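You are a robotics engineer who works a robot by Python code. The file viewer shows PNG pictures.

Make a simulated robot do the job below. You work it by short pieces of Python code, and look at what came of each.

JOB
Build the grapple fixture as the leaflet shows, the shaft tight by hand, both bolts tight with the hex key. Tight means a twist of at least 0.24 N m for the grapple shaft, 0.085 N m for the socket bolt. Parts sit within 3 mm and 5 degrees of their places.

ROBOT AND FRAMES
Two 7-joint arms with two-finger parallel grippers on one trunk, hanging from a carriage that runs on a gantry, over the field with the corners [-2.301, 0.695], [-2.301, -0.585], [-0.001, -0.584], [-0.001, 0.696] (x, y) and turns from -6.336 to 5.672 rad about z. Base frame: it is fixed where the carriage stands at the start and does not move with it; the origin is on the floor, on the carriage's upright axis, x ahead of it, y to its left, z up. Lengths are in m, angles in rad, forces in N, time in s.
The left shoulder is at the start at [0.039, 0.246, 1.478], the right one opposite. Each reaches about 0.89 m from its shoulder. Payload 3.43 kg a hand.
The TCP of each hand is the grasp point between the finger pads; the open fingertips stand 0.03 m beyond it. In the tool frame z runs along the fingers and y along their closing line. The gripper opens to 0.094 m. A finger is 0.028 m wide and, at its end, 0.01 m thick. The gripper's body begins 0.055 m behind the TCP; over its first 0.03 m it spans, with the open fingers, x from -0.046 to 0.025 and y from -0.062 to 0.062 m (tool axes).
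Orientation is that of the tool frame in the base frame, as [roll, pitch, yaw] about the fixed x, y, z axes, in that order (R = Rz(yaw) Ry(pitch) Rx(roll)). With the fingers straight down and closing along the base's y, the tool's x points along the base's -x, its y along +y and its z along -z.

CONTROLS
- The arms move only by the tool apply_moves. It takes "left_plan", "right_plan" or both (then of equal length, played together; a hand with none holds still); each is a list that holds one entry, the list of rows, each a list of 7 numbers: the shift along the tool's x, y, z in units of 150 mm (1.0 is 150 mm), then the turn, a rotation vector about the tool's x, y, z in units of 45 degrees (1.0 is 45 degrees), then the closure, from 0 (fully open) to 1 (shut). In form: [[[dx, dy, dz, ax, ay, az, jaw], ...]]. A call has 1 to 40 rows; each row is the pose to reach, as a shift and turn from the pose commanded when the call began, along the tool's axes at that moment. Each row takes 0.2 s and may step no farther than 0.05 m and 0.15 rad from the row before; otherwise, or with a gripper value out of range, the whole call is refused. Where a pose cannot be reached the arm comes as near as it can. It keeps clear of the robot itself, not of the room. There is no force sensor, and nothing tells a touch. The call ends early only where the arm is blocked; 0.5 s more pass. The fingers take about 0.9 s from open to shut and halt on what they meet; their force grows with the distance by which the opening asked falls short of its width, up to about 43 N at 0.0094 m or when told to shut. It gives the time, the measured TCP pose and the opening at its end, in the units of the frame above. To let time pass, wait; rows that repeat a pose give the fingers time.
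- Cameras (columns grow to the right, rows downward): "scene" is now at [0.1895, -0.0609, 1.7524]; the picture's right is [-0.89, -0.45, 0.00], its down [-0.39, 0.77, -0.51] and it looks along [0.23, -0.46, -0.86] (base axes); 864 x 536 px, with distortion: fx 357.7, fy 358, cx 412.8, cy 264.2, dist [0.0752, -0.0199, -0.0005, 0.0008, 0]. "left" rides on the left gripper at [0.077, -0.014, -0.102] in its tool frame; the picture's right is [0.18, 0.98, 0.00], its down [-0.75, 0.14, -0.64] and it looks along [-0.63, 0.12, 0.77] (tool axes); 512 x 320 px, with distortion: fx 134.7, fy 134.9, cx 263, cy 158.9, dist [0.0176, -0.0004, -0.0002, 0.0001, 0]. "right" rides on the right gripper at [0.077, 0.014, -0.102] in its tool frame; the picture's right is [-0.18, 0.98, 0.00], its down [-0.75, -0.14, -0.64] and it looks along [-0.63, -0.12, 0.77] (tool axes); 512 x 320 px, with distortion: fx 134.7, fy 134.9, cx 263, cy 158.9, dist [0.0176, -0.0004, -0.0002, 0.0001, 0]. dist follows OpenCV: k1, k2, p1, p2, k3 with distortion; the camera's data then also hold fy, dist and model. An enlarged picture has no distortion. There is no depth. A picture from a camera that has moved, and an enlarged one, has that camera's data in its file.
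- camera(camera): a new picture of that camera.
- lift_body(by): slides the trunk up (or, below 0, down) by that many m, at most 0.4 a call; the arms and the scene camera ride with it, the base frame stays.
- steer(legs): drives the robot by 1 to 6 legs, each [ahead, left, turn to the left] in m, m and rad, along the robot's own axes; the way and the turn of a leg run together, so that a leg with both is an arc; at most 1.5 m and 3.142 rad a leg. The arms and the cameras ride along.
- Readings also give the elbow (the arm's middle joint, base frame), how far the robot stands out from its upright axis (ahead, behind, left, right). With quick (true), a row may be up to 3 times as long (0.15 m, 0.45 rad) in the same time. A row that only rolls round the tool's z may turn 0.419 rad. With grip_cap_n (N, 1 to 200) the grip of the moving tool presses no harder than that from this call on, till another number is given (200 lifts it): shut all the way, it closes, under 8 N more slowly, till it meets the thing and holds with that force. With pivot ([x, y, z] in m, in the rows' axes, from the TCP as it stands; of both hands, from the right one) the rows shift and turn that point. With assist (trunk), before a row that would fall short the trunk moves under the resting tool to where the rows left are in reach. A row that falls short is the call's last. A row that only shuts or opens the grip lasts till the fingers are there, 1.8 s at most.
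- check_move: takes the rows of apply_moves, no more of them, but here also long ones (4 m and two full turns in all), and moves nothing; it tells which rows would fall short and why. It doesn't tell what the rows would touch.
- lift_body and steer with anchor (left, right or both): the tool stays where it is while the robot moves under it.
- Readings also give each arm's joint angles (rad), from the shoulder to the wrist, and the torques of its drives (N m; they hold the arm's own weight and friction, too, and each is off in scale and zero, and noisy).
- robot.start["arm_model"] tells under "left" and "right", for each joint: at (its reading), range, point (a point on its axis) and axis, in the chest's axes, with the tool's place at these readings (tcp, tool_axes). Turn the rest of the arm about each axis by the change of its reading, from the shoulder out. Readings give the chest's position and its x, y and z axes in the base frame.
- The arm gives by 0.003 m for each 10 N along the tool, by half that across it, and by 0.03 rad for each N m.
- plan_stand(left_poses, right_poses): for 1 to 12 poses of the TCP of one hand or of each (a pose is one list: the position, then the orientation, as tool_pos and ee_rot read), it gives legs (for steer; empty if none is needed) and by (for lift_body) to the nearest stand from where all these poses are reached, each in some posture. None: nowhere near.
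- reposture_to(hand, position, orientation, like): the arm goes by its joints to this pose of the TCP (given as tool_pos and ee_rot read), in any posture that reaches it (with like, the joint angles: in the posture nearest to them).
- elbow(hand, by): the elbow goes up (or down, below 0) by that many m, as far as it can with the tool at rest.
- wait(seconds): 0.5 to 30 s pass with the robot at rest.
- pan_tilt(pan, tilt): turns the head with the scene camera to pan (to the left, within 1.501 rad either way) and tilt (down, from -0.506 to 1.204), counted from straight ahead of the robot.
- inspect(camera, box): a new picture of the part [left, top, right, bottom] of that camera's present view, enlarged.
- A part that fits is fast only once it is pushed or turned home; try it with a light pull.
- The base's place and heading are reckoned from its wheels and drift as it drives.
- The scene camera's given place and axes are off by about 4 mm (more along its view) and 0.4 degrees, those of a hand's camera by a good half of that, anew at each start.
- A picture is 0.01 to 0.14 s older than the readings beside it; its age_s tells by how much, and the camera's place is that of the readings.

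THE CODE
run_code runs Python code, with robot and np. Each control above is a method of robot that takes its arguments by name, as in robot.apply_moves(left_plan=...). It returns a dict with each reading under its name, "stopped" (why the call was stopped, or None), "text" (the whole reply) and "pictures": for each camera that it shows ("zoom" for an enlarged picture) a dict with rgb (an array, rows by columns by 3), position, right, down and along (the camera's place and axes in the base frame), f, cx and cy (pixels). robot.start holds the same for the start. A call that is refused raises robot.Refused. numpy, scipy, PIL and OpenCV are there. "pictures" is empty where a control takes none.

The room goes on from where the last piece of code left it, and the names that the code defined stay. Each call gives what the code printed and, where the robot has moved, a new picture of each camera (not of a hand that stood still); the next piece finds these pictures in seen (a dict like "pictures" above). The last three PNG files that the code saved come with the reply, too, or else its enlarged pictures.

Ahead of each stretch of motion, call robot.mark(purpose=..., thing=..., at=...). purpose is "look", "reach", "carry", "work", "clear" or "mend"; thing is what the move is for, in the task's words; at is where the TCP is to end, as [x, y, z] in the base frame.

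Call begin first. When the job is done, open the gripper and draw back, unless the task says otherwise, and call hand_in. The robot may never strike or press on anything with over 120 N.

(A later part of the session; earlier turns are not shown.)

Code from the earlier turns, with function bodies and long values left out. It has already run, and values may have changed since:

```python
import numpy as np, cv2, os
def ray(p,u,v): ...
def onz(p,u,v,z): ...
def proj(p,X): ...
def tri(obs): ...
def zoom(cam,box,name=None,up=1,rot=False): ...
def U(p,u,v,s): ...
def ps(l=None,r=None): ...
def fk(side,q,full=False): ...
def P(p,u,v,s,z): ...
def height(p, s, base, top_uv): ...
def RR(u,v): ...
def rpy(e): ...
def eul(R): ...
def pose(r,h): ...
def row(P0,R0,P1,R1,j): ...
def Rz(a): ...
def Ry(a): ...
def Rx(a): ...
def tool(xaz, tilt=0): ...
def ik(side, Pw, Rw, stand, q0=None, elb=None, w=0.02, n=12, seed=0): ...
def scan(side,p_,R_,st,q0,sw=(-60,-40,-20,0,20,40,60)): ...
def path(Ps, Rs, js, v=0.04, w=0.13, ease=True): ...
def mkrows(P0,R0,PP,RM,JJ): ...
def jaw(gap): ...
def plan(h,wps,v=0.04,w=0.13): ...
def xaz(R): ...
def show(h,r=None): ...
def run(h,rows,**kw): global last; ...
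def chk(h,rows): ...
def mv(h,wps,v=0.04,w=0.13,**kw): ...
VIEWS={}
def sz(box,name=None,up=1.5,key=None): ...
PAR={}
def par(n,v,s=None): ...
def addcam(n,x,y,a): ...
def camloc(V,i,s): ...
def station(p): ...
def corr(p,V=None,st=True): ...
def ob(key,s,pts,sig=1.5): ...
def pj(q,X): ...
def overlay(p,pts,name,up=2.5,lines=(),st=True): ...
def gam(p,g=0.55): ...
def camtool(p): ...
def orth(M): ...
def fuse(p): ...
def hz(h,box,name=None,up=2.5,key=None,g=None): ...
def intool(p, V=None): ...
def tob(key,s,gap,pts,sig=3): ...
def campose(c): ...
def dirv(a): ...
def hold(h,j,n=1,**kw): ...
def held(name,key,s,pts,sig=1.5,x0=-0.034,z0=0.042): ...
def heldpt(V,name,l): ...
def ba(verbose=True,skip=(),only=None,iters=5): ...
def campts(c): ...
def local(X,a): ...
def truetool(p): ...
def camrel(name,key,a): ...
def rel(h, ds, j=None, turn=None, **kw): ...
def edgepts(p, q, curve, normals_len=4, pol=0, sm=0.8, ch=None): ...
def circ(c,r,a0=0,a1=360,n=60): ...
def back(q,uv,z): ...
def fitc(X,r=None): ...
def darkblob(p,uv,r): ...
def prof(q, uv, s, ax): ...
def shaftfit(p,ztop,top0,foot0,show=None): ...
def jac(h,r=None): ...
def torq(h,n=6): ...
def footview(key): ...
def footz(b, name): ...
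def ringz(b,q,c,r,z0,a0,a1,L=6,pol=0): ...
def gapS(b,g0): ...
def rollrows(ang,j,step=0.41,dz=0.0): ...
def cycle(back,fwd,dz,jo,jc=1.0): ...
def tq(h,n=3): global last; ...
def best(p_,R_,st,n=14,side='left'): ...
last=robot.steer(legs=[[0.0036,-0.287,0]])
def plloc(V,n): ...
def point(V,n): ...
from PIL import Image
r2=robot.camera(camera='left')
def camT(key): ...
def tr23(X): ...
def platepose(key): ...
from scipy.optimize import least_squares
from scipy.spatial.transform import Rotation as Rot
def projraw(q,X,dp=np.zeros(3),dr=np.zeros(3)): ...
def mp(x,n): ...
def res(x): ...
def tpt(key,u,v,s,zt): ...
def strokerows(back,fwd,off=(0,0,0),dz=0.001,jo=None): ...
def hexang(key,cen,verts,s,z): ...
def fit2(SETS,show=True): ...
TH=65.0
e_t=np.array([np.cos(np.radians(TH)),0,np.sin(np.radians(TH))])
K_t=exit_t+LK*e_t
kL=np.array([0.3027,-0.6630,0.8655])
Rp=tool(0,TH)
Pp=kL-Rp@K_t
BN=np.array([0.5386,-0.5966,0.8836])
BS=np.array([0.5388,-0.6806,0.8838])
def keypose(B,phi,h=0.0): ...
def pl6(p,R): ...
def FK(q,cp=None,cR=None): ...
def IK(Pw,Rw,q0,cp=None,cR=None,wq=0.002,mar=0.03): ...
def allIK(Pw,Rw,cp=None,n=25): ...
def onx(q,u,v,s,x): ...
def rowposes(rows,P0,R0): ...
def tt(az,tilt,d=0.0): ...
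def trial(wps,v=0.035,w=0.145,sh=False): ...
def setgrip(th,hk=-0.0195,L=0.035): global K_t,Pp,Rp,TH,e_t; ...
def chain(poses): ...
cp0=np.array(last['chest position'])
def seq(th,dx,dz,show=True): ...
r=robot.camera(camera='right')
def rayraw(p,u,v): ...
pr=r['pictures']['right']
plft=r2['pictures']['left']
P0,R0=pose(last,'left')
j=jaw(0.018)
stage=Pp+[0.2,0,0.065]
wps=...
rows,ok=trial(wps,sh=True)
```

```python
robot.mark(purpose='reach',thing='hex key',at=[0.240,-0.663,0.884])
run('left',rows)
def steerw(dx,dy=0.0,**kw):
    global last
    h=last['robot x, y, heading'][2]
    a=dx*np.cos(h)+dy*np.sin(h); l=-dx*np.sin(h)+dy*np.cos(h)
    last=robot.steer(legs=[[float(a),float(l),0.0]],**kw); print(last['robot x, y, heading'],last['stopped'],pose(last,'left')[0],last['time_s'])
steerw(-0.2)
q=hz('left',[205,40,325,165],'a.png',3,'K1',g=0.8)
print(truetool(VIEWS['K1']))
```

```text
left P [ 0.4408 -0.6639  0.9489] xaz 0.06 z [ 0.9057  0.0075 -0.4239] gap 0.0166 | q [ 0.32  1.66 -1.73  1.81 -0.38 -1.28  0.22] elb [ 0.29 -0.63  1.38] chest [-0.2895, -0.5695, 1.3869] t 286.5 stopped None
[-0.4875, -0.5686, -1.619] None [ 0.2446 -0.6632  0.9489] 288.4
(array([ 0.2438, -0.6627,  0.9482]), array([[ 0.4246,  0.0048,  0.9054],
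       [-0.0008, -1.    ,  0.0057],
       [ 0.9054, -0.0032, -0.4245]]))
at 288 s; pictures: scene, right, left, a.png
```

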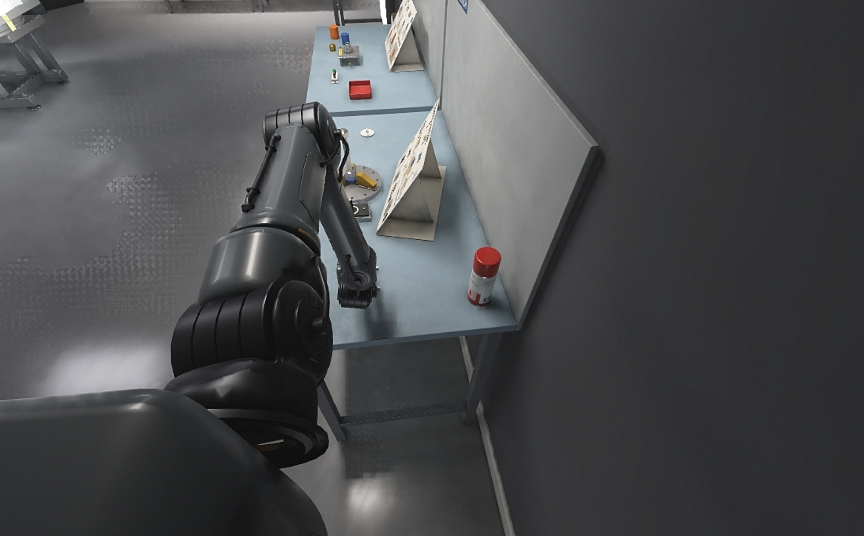

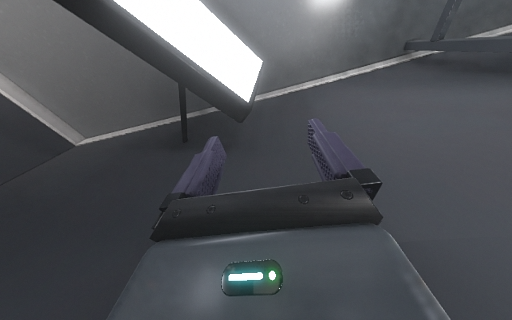

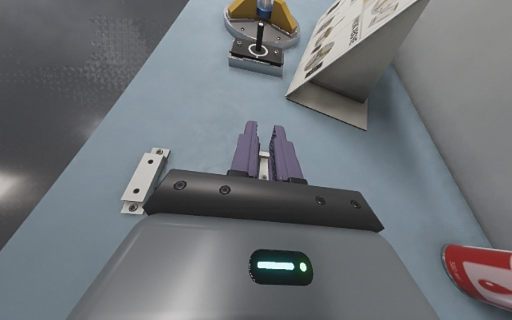

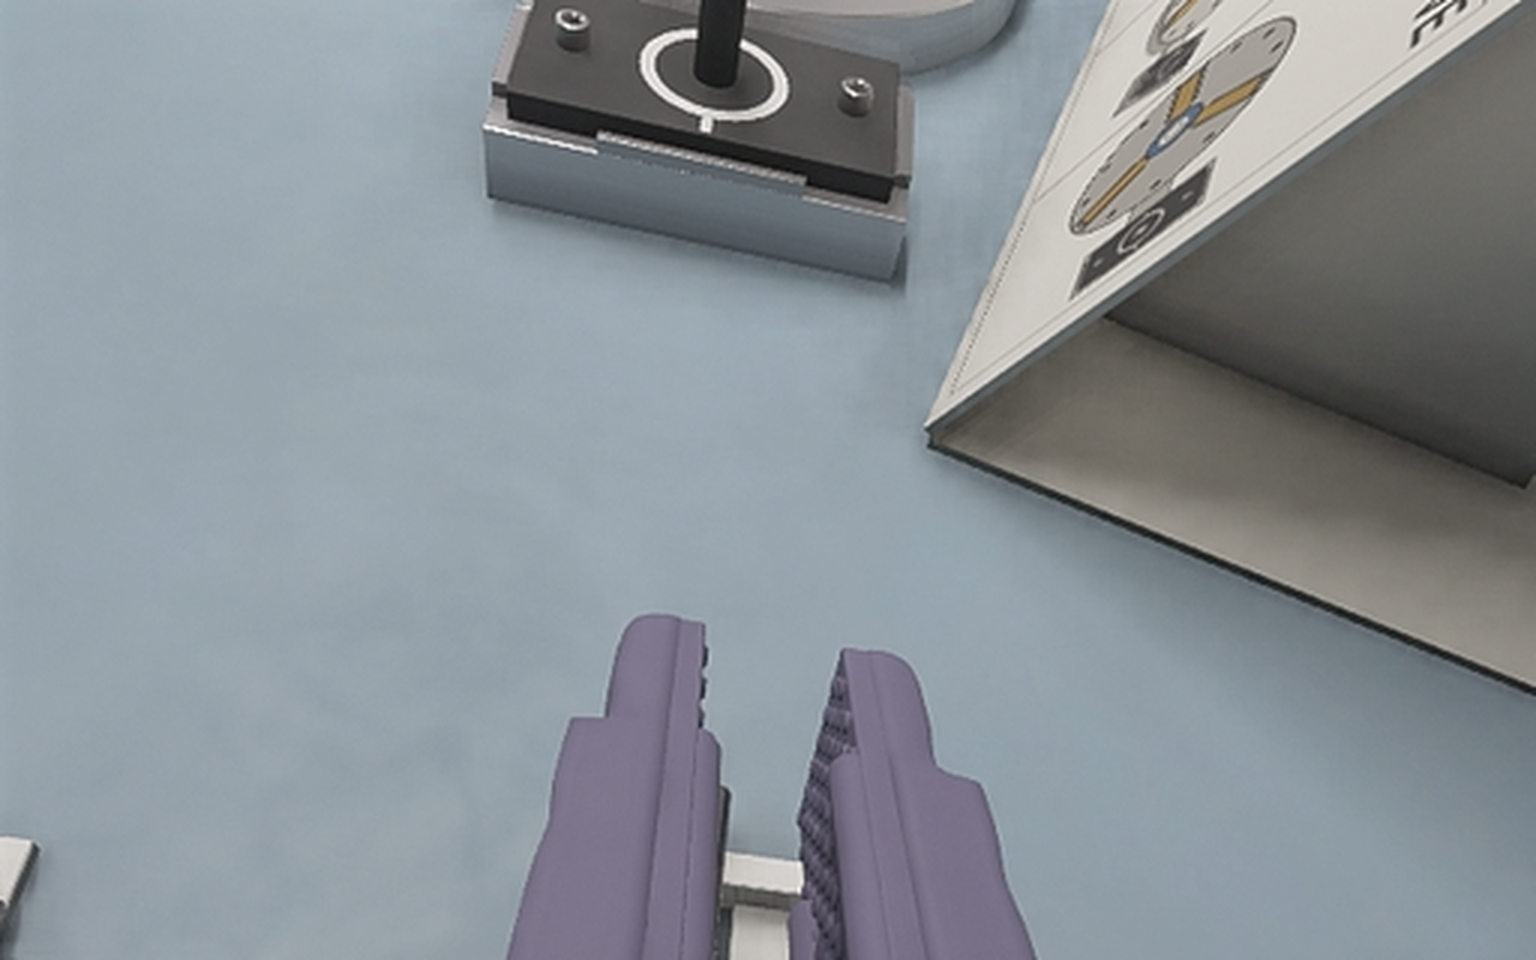

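```python
q=hz('left',[245,135,285,185],'a.png',3,'K1z',g=0.8)
q=hz('left',[110,140,185,222],'b.png',2.5,'K1r',g=0.8)
pr2=seen['right']
def tri2(a,b):
    A=np.zeros((3,3)); bb=np.zeros(3)
    for o,d in (a,b):
        Mx=np.eye(3)-np.outer(d,d); A+=Mx; bb+=Mx@o
    return np.linalg.solve(A,bb)
print('table',tri2(rayraw(pr,228,73),rayraw(pr2,263,62)),tri2(rayraw(pr,188,118),rayraw(pr2,250,103)))
qk=corr(VIEWS['K1'])
for nm,X,uv in [('pNW',point(PAR,('pad','pNW')),(485,124)),('pSW',point(PAR,('pad','pSW')),(907,220)),('BN',BN,(571,19)),('BS',BS,(855,89))]:
    print(nm,P(qk,uv[0],uv[1],3,X[2])-X)
```

```text
table [-0.8415 -0.8612  0.286 ] [-0.8896 -0.9051  0.761 ]
pNW [0.0021 0.0001 0.    ]
pSW [ 0.0011 -0.0001  0.    ]
BN [0.0005 0.0002 0.    ]
BS [-0.0015  0.0004  0.    ]
at 288 s; pictures: a.png, b.png
```

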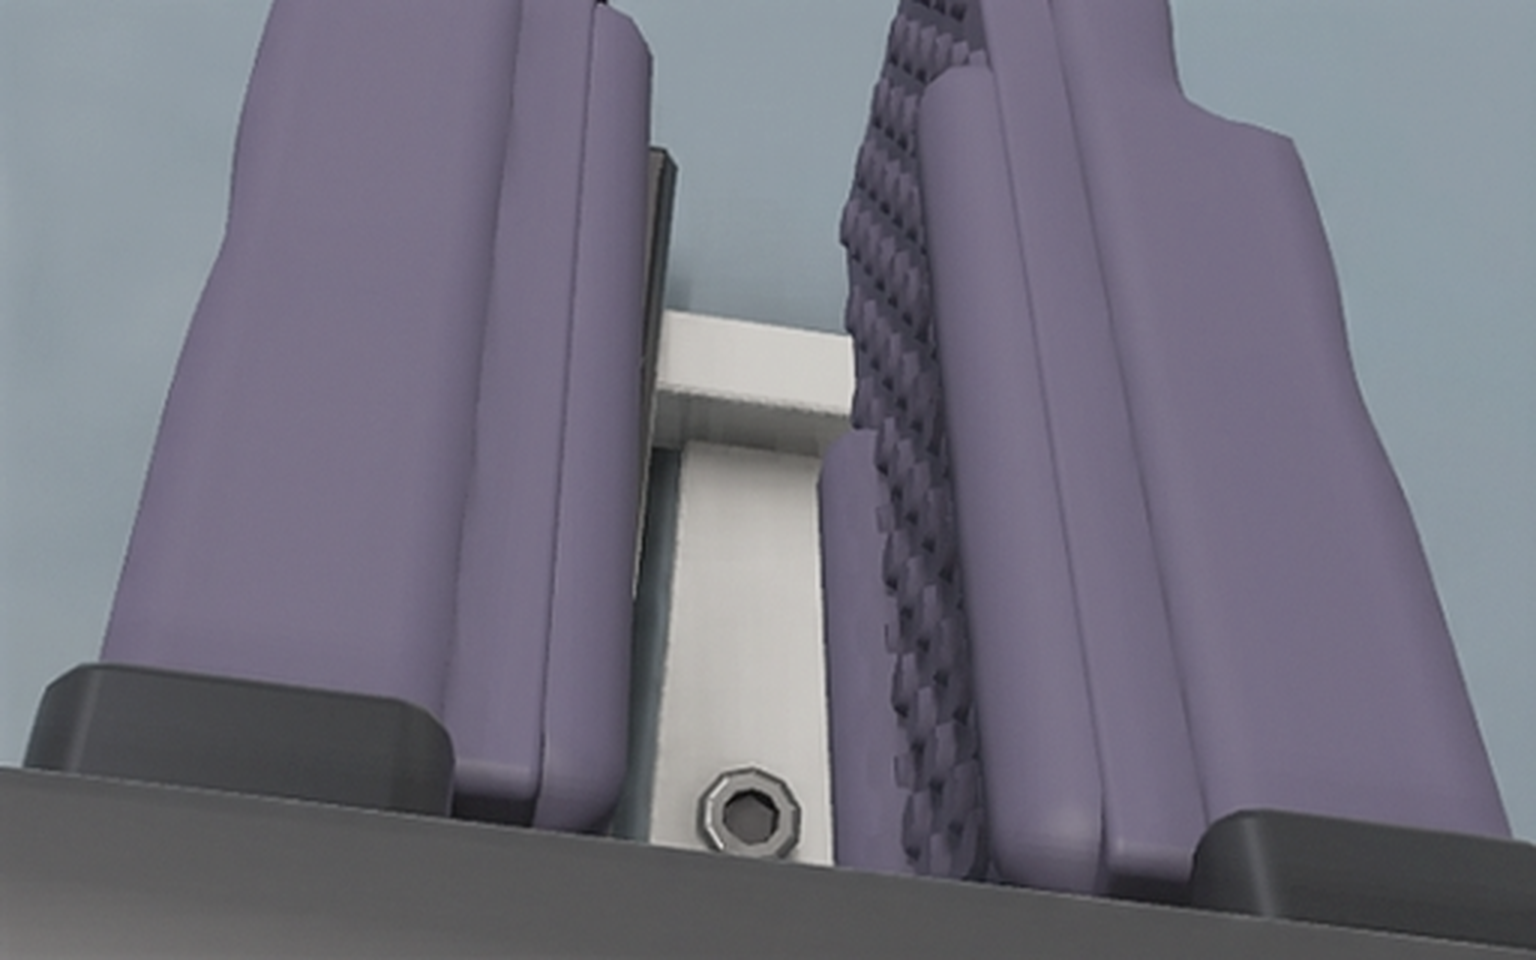

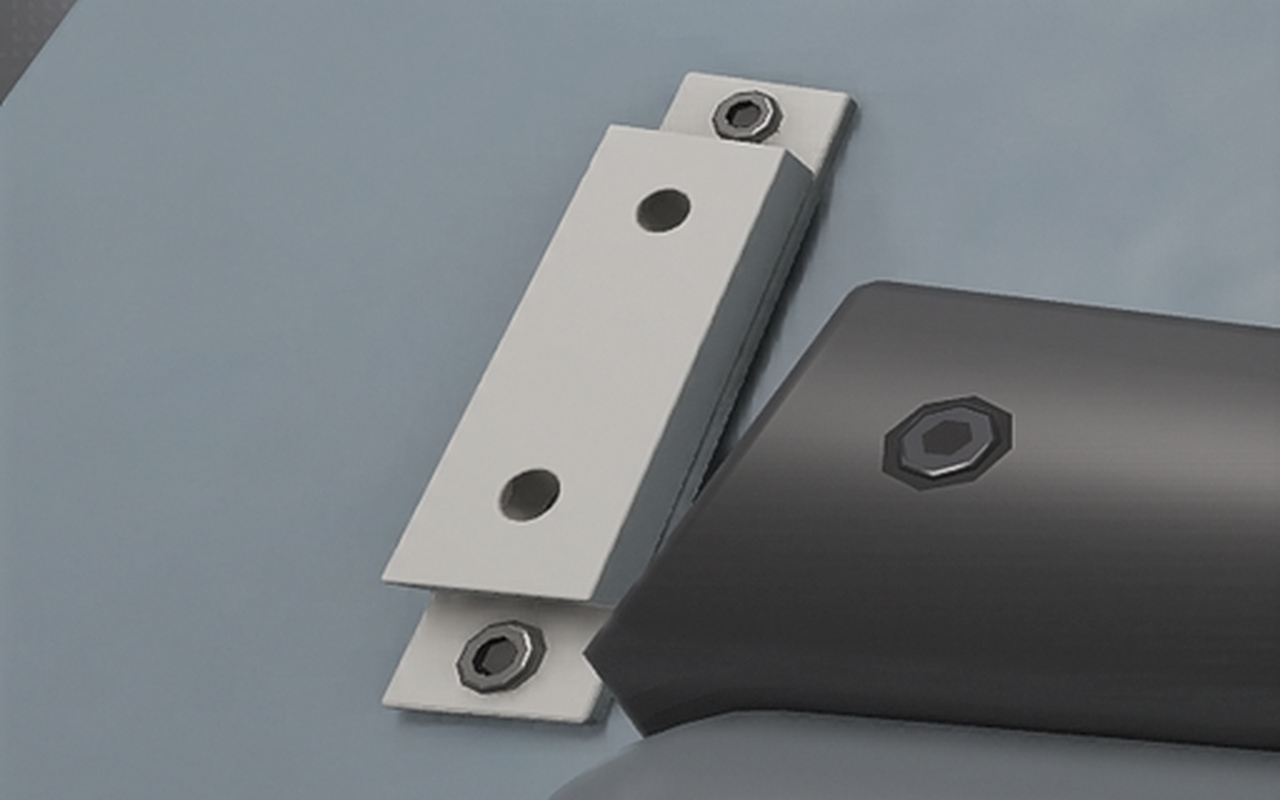

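```python
qk=corr(VIEWS['K1z']); rs=point(PAR,'rs')
print('rs',P(qk,751,817,3,rs[2])-rs,'keyend S vertex',P(qk,677,167,3,0.8655),'bar E edge',P(qk,760,323,3,0.8627),'bar W edge',P(qk,760,401,3,0.8627))
Pt,Rt=truetool(VIEWS['K1z'])
drift=P(qk,751,817,3,rs[2])-rs; drift[2]=0
tgt=Pp+drift+[0,0,0.02]
d=tgt-Pt; print(d)
dR=Rp@Rt.T; print(np.degrees(Rot.from_matrix(dR).as_rotvec()))
rel('left',[d*[0.6,0.6,0.35],d*[0.9,0.9,0.7],d*[1,1,0.92],d],turn=[dR]*4,j=jaw(0.018))
q=hz('left',[235,105,295,180],'a.png',3,'K2z',g=0.8)
print(truetool(VIEWS['K2z']))
```

```text
rs [-0.0006 -0.0009  0.    ] keyend S vertex [ 0.302  -0.6668  0.8655] bar E edge [ 0.2896 -0.6756  0.8627] bar W edge [ 0.2821 -0.6761  0.8627]
[-0.004  -0.0012 -0.044 ]
[-0.1805 -0.1221 -0.2754]
left P [ 0.241  -0.6637  0.9049] xaz -0.34 z [ 0.9053  0.0062 -0.4248] gap 0.0166 | q [ 0.31  1.53 -1.74  1.68 -0.4  -1.27  0.28] elb [ 0.09 -0.65  1.34] chest [-0.4874, -0.5704, 1.3852] t 290.3 stopped None
(array([ 0.2397, -0.6637,  0.9044]), array([[ 0.4248,  0.0044,  0.9053],
       [-0.0017, -1.    ,  0.0057],
       [ 0.9053, -0.004 , -0.4248]]))
at 290 s; pictures: scene, left, a.png
```

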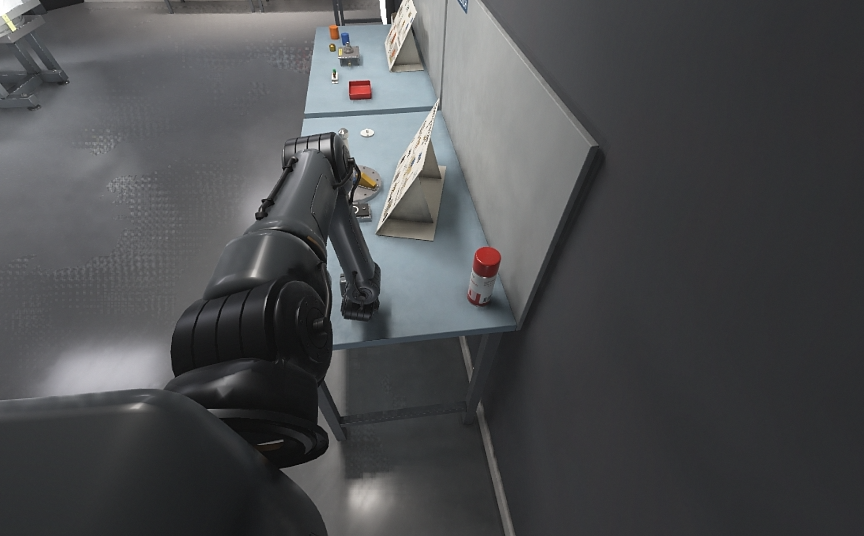

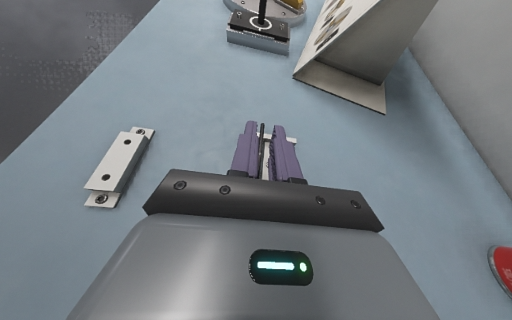

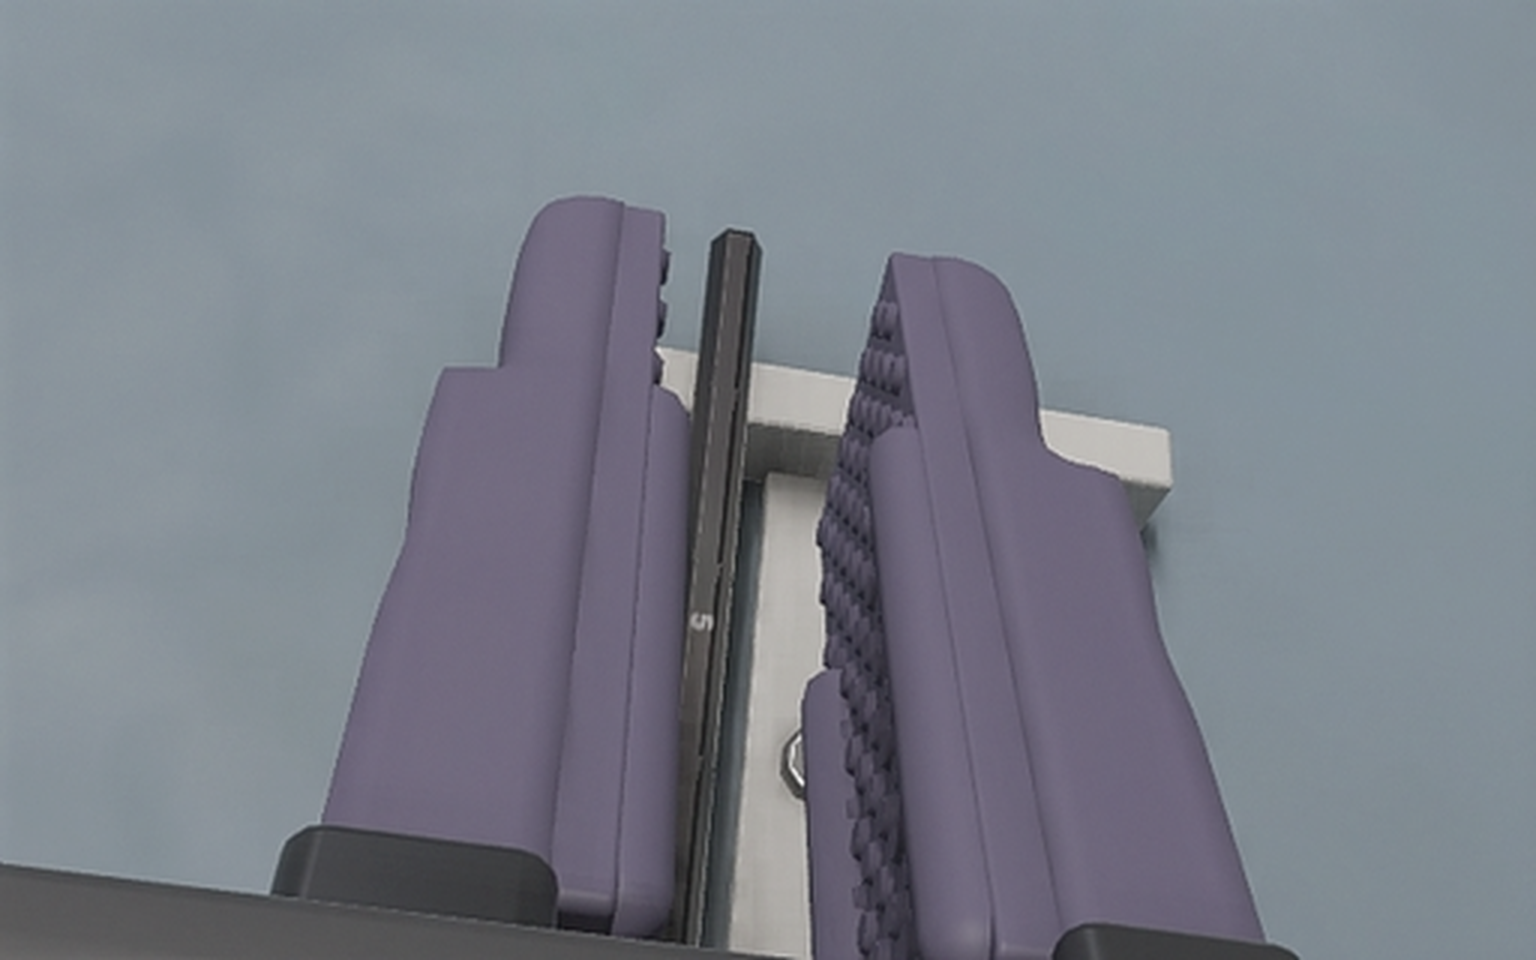

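```python
q=hz('left',[220,15,300,65],'b.png',2.5,'K2p',g=0.7)
def pnp(sets,sp=0.004,sr=0.002):
    Q=[corr(VIEWS[k]) for k,_,_ in sets]
    def f(x):
        r=[]
        for q_,(k,s,pts) in zip(Q,sets):
            for X,uv in pts: r+=list((projraw(q_,X,x[:3],x[3:])-((np.array(uv)+.5)/s-.5))/(0.0003*q_['f']/np.linalg.norm(X-q_['position'])))
        return np.r_[r,x[:3]/sp,x[3:]/sr]
    s=least_squares(f,np.zeros(6),x_scale=1e-3); sd=np.sqrt(np.diag(np.linalg.inv(s.jac.T@s.jac)))
    Pt,Rt=truetool(VIEWS[sets[0][0]]); c=np.array(Q[0]['position']); dR=Rot.from_rotvec(s.x[3:]).as_matrix()
    print('dp',np.round(s.x*1000,1),'sd',np.round(sd*1000,1),'res',np.round(s.fun[:-6],1))
    return c+s.x[:3]+dR@(Pt-c),dR@Rt
Pt,Rt=pnp([('K2z',3,[(point(PAR,'eSE'),(1170,429)),(point(PAR,'eSW'),(1172,487)),(point(PAR,'k5'),(701,622)),(point(PAR,'kL'),(736,247))])])
print(Pt,Pp-Pt)
print('ridge end',tpt('K2z',836,672,3,0.006),'pad corner',tpt('K2z',820,530,3,0.028))
```

```text
dp [ 0.1  1.2  0.5  0.3  0.  -0.2] sd [0.6 0.4 0.8 2.  2.  1.9] res [-0.5  0.6  0.4 -0.1  0.1 -0.1 -0.1 -0.5]
[ 0.2398 -0.6625  0.9049] [ 0.0006 -0.0005 -0.0207]
ridge end [-0.011   0.0094  0.006 ] pad corner [-0.0126  0.0093  0.028 ]
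at 290 s; pictures: b.png
```

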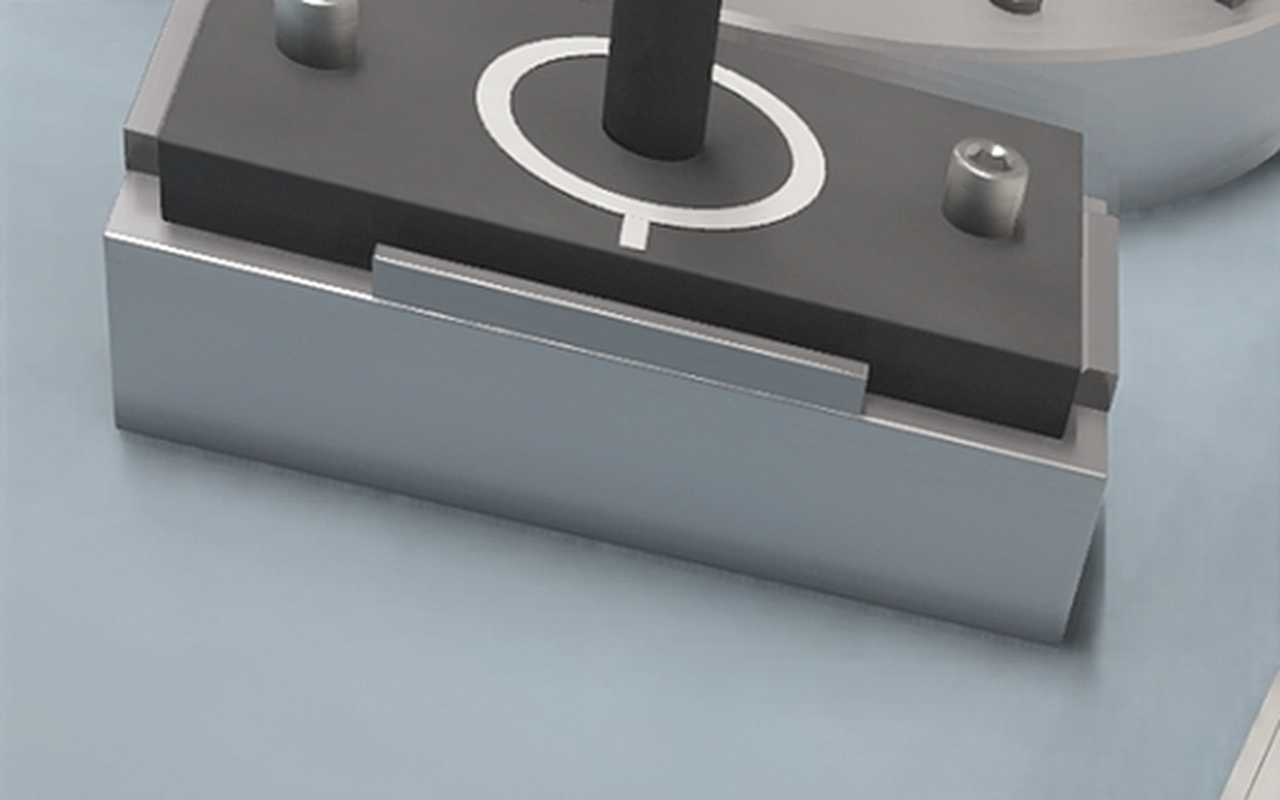

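```python
d=np.array([0.0006,-0.0002,-0.0205])
rel('left',[d*[1,1,0.45],d*[1,1,0.8],d],j=jaw(0.018))
q=hz('left',[235,90,305,175],'a.png',3,'K3z',g=0.8)
print(truetool(VIEWS['K3z']))
```

```text
left P [ 0.2411 -0.664   0.8832] xaz -0.29 z [ 0.9053  0.0051 -0.4248] gap 0.0166 | q [ 0.29  1.47 -1.74  1.61 -0.4  -1.26  0.29] elb [ 0.09 -0.65  1.32] chest [-0.4874, -0.5705, 1.3852] t 291.2 stopped None
(array([ 0.2397, -0.6636,  0.8833]), array([[ 0.4248,  0.0045,  0.9053],
       [-0.0009, -1.    ,  0.0054],
       [ 0.9053, -0.0032, -0.4247]]))
at 291 s; pictures: scene, left, a.png
```

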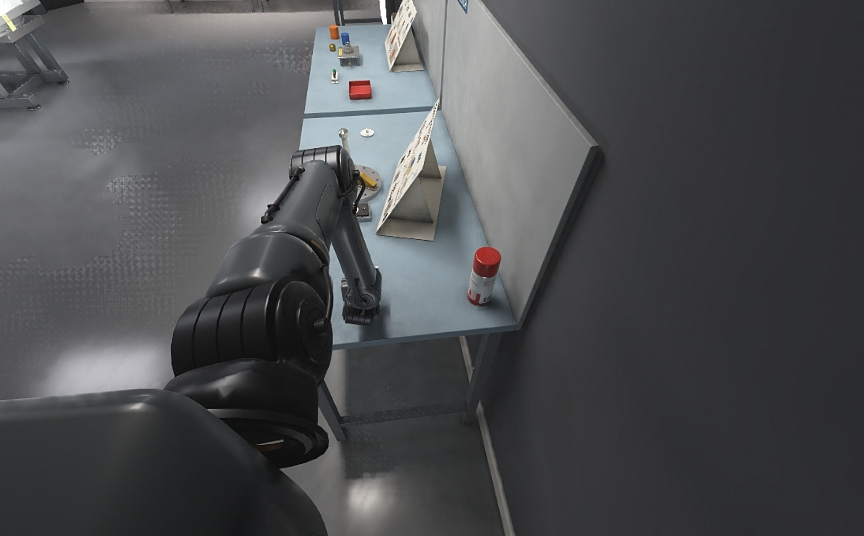

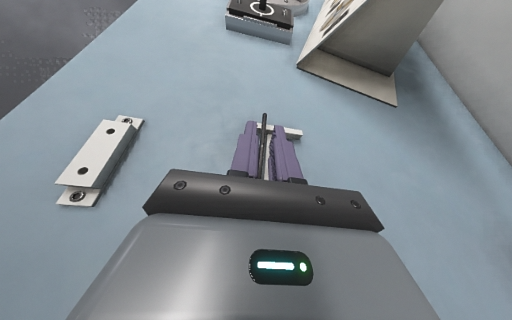

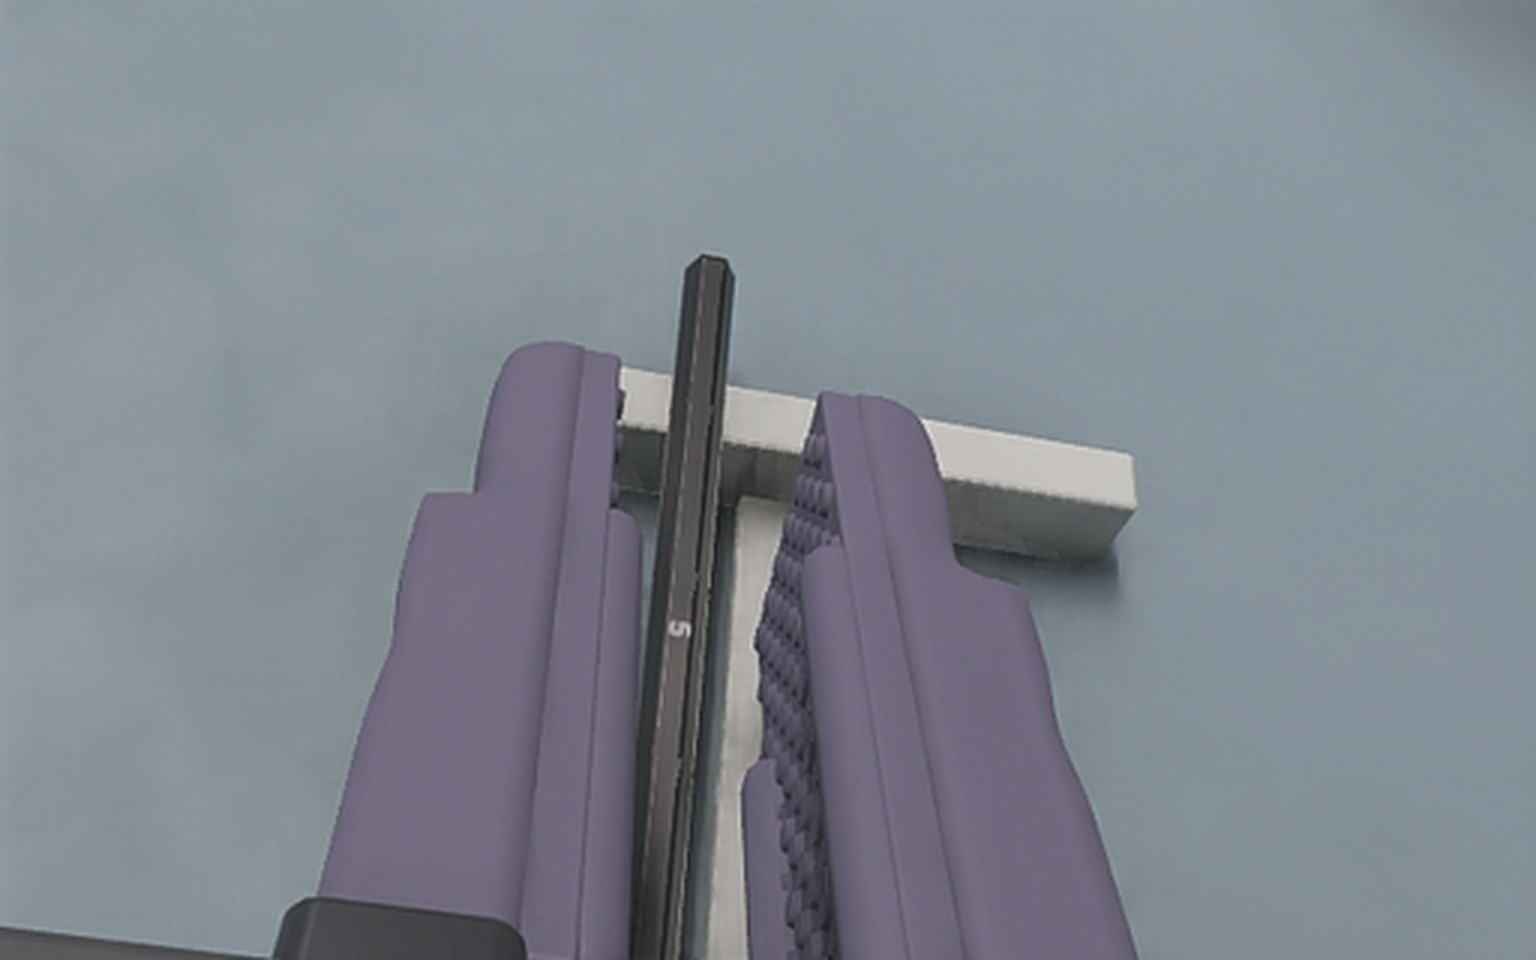

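```python
Pt,Rt=pnp([('K3z',3,[(point(PAR,'eSE'),(1132,454)),(point(PAR,'eSW'),(1137,508)),(point(PAR,'k5'),(679,628)),(point(PAR,'kL'),(710,273))])])
print(Pt,Pp-Pt)
print('key end in tool',Rt.T@(point(PAR,'kL')-Pt),'k5',Rt.T@(point(PAR,'k5')-Pt))
for nm,X in dict(ridge=[-0.013,0,0.006],ridgemid=[-0.011,0,0.006],corner=[-0.014,0,0.03]).items(): print(nm,(Pt+Rt@np.array(X))[2]-0.8655)
```

```text
dp [ 0.5  0.9  1.6  0.2 -0.1 -0.1] sd [0.6 0.4 0.7 1.9 2.  1.9] res [-0.2  0.4  0.1  0.   0.2 -0.  -0.1 -0.4]
[ 0.2402 -0.6628  0.8849] [ 0.0001 -0.0002 -0.0007]
key end in tool [0.0094 0.0006 0.0646] k5 [-0.0083  0.0004  0.021 ]
ridge 0.005042691035690328
ridgemid 0.00685336051443719
corner -0.006055088279645848
at 291 s; pictures: none, as the robot has not moved
```

```python
hold('left',1.0,grip_cap_n=200)
q=hz('left',[235,90,305,175],'a.png',3,'K4z',g=0.8)
q=hz('left',[252,105,278,135],'b.png',2.5,'K4zz',g=0.7)
print(last['left_joint torques'])
```

```text
left P [ 0.2411 -0.6637  0.8832] xaz -0.63 z [ 0.9057 -0.0024 -0.4239] gap 0.0044 | q [ 0.3   1.47 -1.76  1.62 -0.36 -1.26  0.26] elb [ 0.09 -0.65  1.32] chest [-0.4874, -0.5705, 1.3852] t 292.0 stopped None
[0.73, 17.43, 0.9, 0.17, -0.46, -0.83, -0.03]
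at 292 s; pictures: scene, left, a.png, b.png
```

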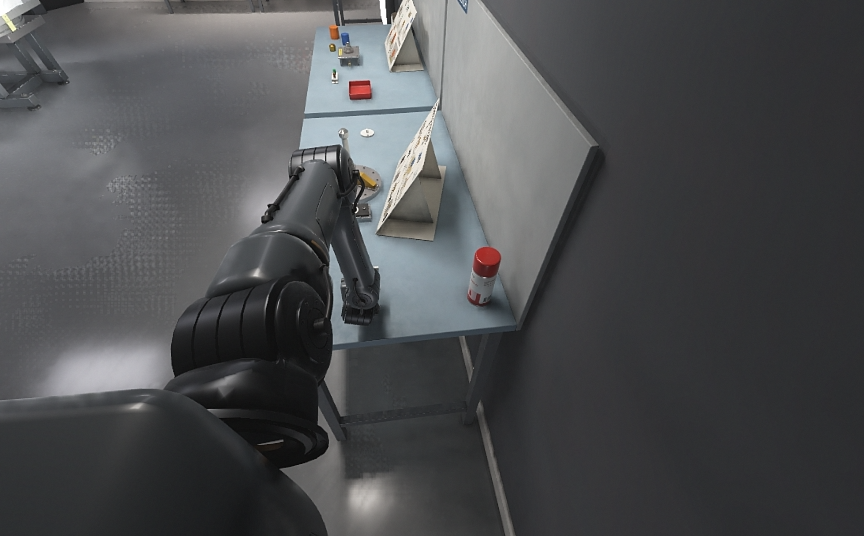

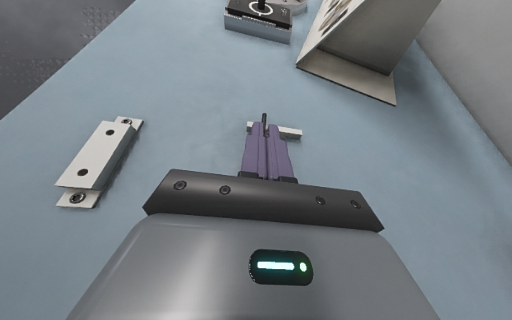

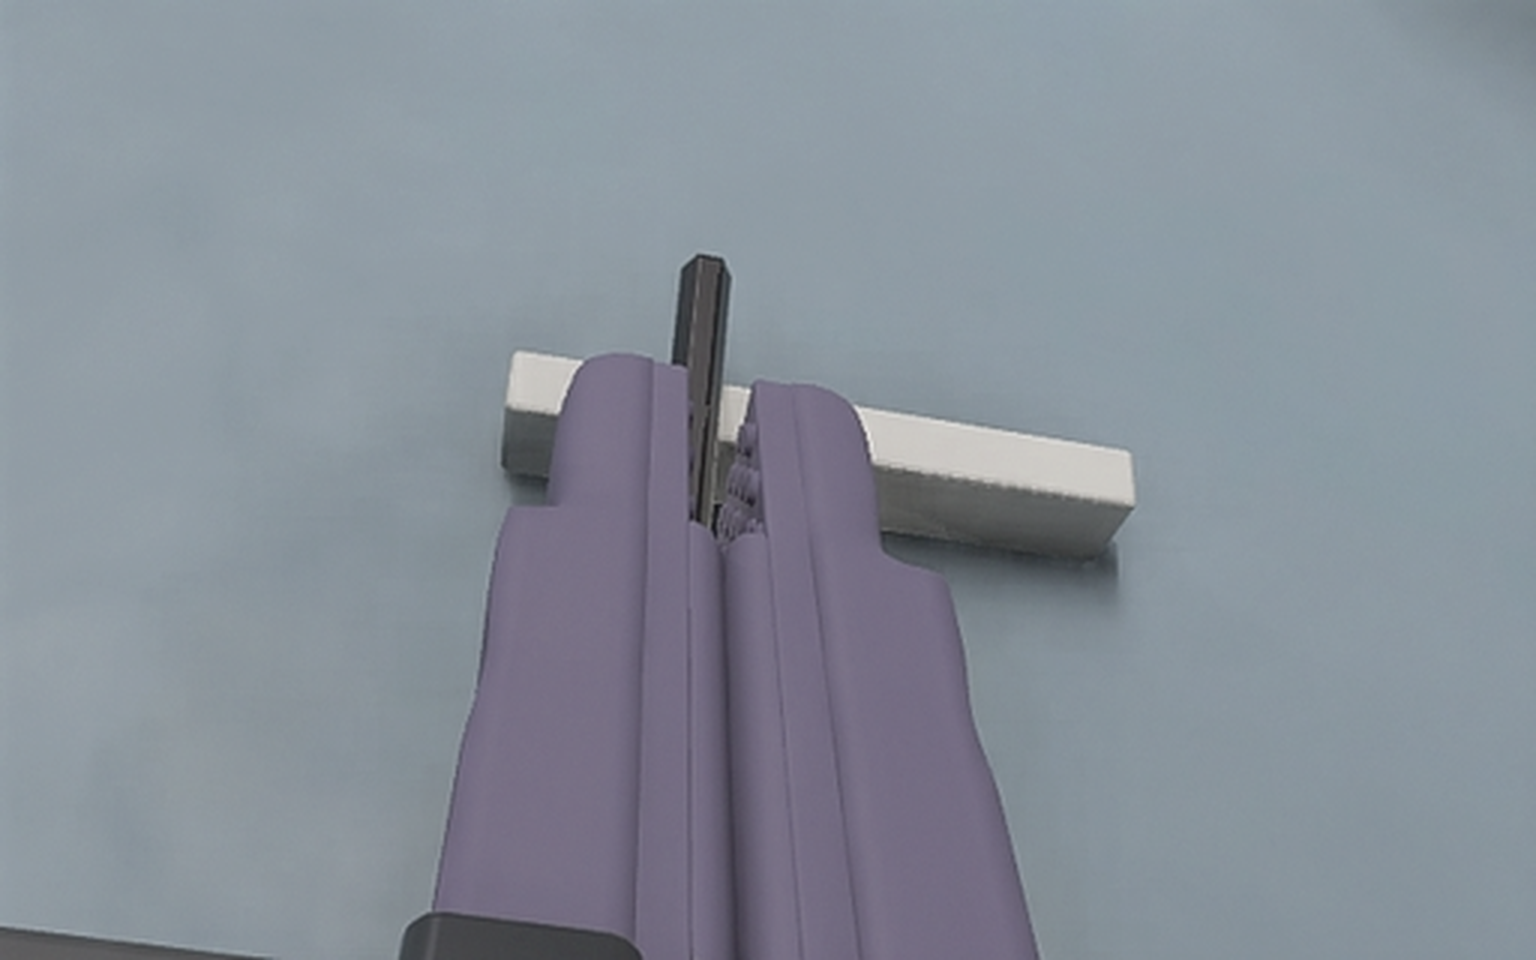

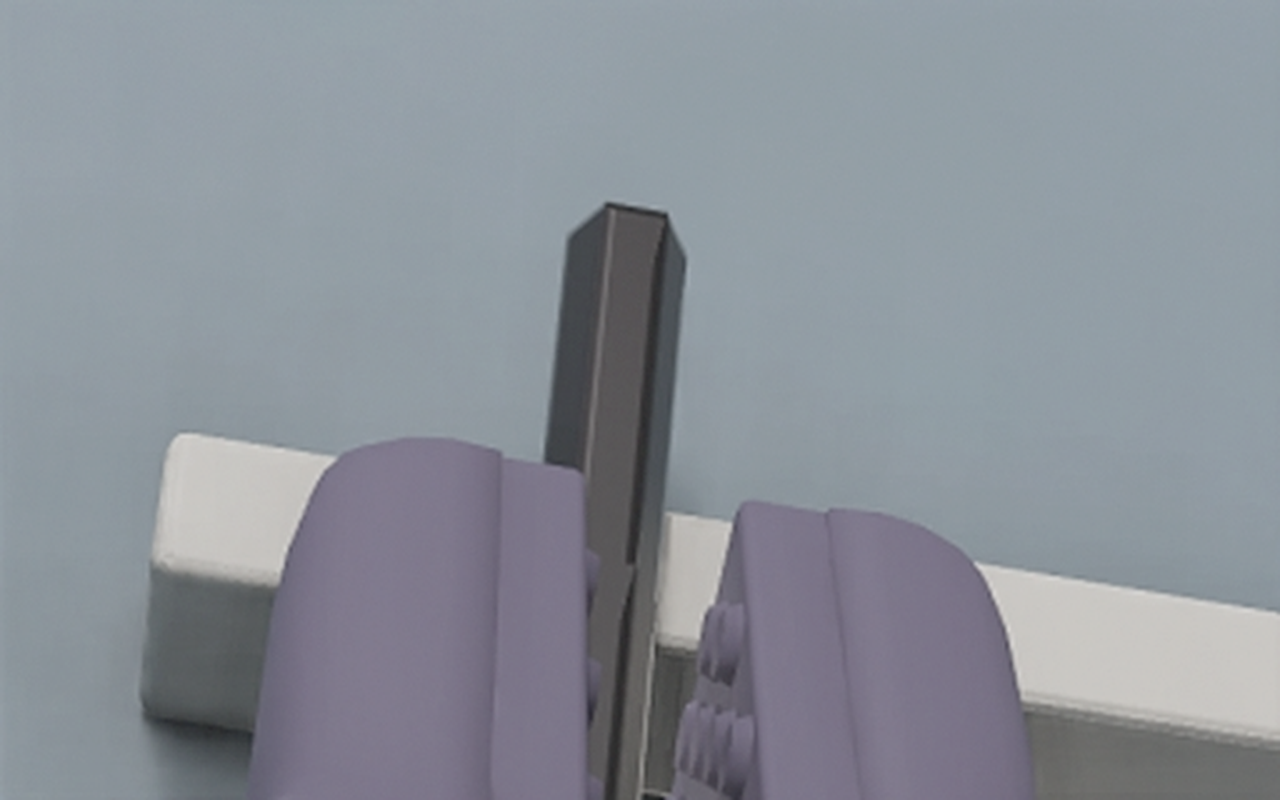

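```python
def keyend(key,u,v,s):
    # end-face centre on the plane through the known key line (distance from camera fixed by grip)
    return tpt(key,u,v,s,0.0646)
print(keyend('K4zz',627,248,2.5),keyend('K3z',710,273,3))
K_t=keyend('K4zz',627,248,2.5)
Pt,Rt=truetool(VIEWS['K4z']); e_t=Rt.T@np.array([1,0,0.]); print('e_t',e_t)
e_t=np.array([e_t[0],0,e_t[2]]); e_t/=np.linalg.norm(e_t); TH=np.degrees(np.arctan2(e_t[2],e_t[0])); print(TH)
cpB=cp0+[0.10,0,0]
for nm,B in (('N',BN),('S',BS)):
    q=np.array([0.3,1.8,-1.9,1.4,0.5,-0.1,2.2])
    for phi in (116,96,76,56,40):
        p,R=keypose(B,phi,-0.003); q,e=IK(p,R,q,cpB); print(nm,phi,np.round(q,2),round(e,3),np.round(FK(q,cpB)[2][3],2))
P0,R0=pose(last,'left')
Kst=BN+[-0.3,0,0.03]
def atK(K,R): return np.array(K)-R@K_t
Rf=tool(115.2,TH-90)
from scipy.spatial.transform import Slerp
sl=Slerp([0,1],Rot.from_matrix([R0,Rf])); Rs=lambda f: sl(f).as_matrix()
K0=P0+R0@K_t
wps=[(P0+[0,0,0.03],R0,1.0),(atK(K0+[-0.005,0.005,0.05],Rs(0.15)),Rs(0.15),1.0),(atK((K0+Kst)/2+[0,0,0.05],Rs(0.6)),Rs(0.6),1.0),(atK(Kst,Rf),Rf,1.0)]
rows,ok=trial(wps,sh=True)
for p,R in rowposes(rows,P0,R0): print(np.round(p+R@K_t,3),np.round(p+R@(K_t-0.092*e_t+[0,0.036,0]),3))
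```

```text
[0.0092 0.0003 0.0646] [0.0093 0.0006 0.0646]
e_t [ 0.4239 -0.0035  0.9057]
64.91857342716762
N 116 [ 0.14  1.75 -2.23  1.53  0.9  -0.01  2.11] 0.0 [ 0.39 -0.61  1.42]
N 96 [ 0.1   1.66 -2.3   1.34  1.08  0.13  1.95] 0.0 [ 0.39 -0.62  1.39]
N 76 [ 0.03  1.55 -2.36  1.09  1.26  0.22  1.84] 0.0 [ 0.39 -0.62  1.36]
N 56 [-0.13  1.43 -2.35  0.78  1.44  0.27  1.78] 0.0 [ 0.39 -0.61  1.32]
N 40 [-0.51  1.37 -1.84  0.57  1.44  0.53  1.66] 0.0 [ 0.38 -0.58  1.31]
S 116 [ 0.21  1.86 -1.97  1.63  0.57  0.03  2.05] 0.0 [ 0.39 -0.61  1.45]
S 96 [ 0.17  1.8  -2.    1.48  0.71  0.22  1.83] 0.0 [ 0.39 -0.62  1.43]
S 76 [ 0.14  1.73 -2.02  1.31  0.81  0.43  1.64] 0.0 [ 0.39 -0.62  1.41]
S 56 [ 0.12  1.67 -2.01  1.12  0.88  0.63  1.45] 0.0 [ 0.39 -0.62  1.39]
S 40 [ 0.11  1.62 -1.98  1.    0.87  0.8   1.27] 0.0 [ 0.39 -0.63  1.37]
19 rows: every row is in reach
19 every row is in reach
[ 0.241 -0.664  0.906] [ 0.31  1.54 -1.75  1.69 -0.36 -1.28  0.24] 0.0
[ 0.241 -0.664  0.924] [ 0.34  1.61 -1.73  1.76 -0.45 -1.23  0.36] 0.0
[ 0.241 -0.666  0.935] [ 0.39  1.66 -1.72  1.8  -0.53 -1.14  0.5 ] 0.0
[ 0.24  -0.667  0.944] [ 0.42  1.72 -1.71  1.83 -0.56 -1.05  0.61] 0.0
[ 0.24  -0.666  0.954] [ 0.45  1.78 -1.71  1.86 -0.57 -0.96  0.69] 0.0
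[ 0.24  -0.664  0.963] [ 0.47  1.84 -1.71  1.88 -0.55 -0.86  0.77] 0.0
[ 0.24  -0.661  0.972] [ 0.5   1.9  -1.72  1.9  -0.53 -0.77  0.83] 0.0
[ 0.24  -0.657  0.981] [ 0.52  1.96 -1.73  1.92 -0.49 -0.66  0.9 ] 0.0
[ 0.24  -0.652  0.987] [ 0.54  2.01 -1.75  1.92 -0.45 -0.56  0.96] 0.0
[ 0.24  -0.647  0.993] [ 0.57  2.06 -1.79  1.92 -0.4  -0.46  1.02] 0.0
[ 0.24  -0.642  0.995] [ 0.6   2.1  -1.83  1.91 -0.35 -0.37  1.08] 0.0
[ 0.24  -0.637  0.996] [ 0.64  2.12 -1.88  1.89 -0.29 -0.27  1.14] 0.0
[ 0.24  -0.63   0.995] [ 0.69  2.15 -1.94  1.87 -0.23 -0.18  1.21] 0.0
[ 0.238 -0.623  0.994] [ 0.74  2.18 -2.    1.84 -0.17 -0.09  1.27] 0.0
[ 0.237 -0.614  0.992] [ 0.8   2.2  -2.08  1.81 -0.11 -0.01  1.34] 0.0
[ 0.235 -0.604  0.989] [ 0.87  2.23 -2.16  1.78 -0.06  0.07  1.4 ] 0.0
[ 0.233 -0.594  0.984] [ 0.96  2.26 -2.24  1.74 -0.01  0.15  1.46] 0.0
[ 0.231 -0.585  0.979] [ 1.04  2.29 -2.31  1.71  0.03  0.22  1.51] 0.0
[ 0.23  -0.579  0.976] [ 1.08  2.31 -2.35  1.69  0.04  0.25  1.54] 0.0
[ 0.303 -0.664  0.887] [ 0.211 -0.7    0.886]
[ 0.303 -0.662  0.903] [ 0.213 -0.703  0.909]
[ 0.3   -0.661  0.91 ] [ 0.216 -0.709  0.925]
[ 0.298 -0.659  0.915] [ 0.219 -0.713  0.939]
[ 0.295 -0.656  0.92 ] [ 0.223 -0.714  0.954]
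[ 0.292 -0.652  0.926] [ 0.227 -0.713  0.968]
[ 0.289 -0.648  0.931] [ 0.232 -0.71   0.983]
[ 0.285 -0.643  0.935] [ 0.237 -0.705  0.996]
[ 0.281 -0.639  0.938] [ 0.242 -0.699  1.007]
[ 0.277 -0.635  0.94 ] [ 0.248 -0.692  1.016]
[ 0.273 -0.632  0.94 ] [ 0.253 -0.683  1.022]
[ 0.269 -0.629  0.938] [ 0.258 -0.674  1.025]
[ 0.264 -0.625  0.935] [ 0.262 -0.663  1.026]
[ 0.259 -0.621  0.932] [ 0.266 -0.65   1.026]
[ 0.254 -0.616  0.929] [ 0.268 -0.636  1.025]
[ 0.249 -0.611  0.925] [ 0.27  -0.62   1.022]
[ 0.244 -0.605  0.921] [ 0.271 -0.604  1.016]
[ 0.241 -0.599  0.916] [ 0.271 -0.589  1.01 ]
[ 0.239 -0.597  0.914] [ 0.271 -0.581  1.006]
at 292 s; pictures: scene
```

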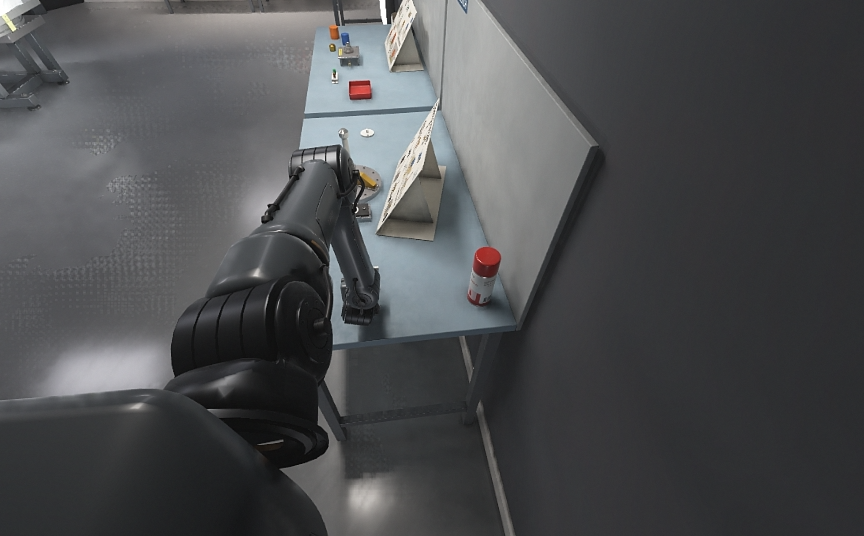

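```python
robot.mark(purpose='carry',thing='hex key',at=[float(v) for v in keypose(BN,115.2,0.0)[0]])
run('left',rows)
q=hz('left',[252,105,278,135],'c.png',2.0,'K5zz',g=0.7)
if 0.003<last['left_finger_gap']<0.006:
    steerw(0.3)
    q=hz('left',[195,60,335,150],'a.png',3,'K6',g=0.7)
    print(truetool(VIEWS['K6']))
```

```text
left P [ 0.2291 -0.5795  0.9775] xaz 115.28 z [ 0.1813 -0.3824 -0.906 ] gap 0.0044 | q [ 1.01  2.25 -2.37  1.69  0.15  0.24  1.6 ] elb [ 0.04 -0.46  1.47] chest [-0.488, -0.5707, 1.3871] t 296.3 stopped None
[-0.1874, -0.5726, -1.617] None [ 0.5286 -0.5791  0.9777] 298.6
(array([ 0.5281, -0.5795,  0.9781]), array([[-0.3908,  0.9018,  0.1842],
       [ 0.8173,  0.4321, -0.3813],
       [-0.4235,  0.0015, -0.9059]]))
at 299 s; pictures: scene, right, left, c.png, a.png
```

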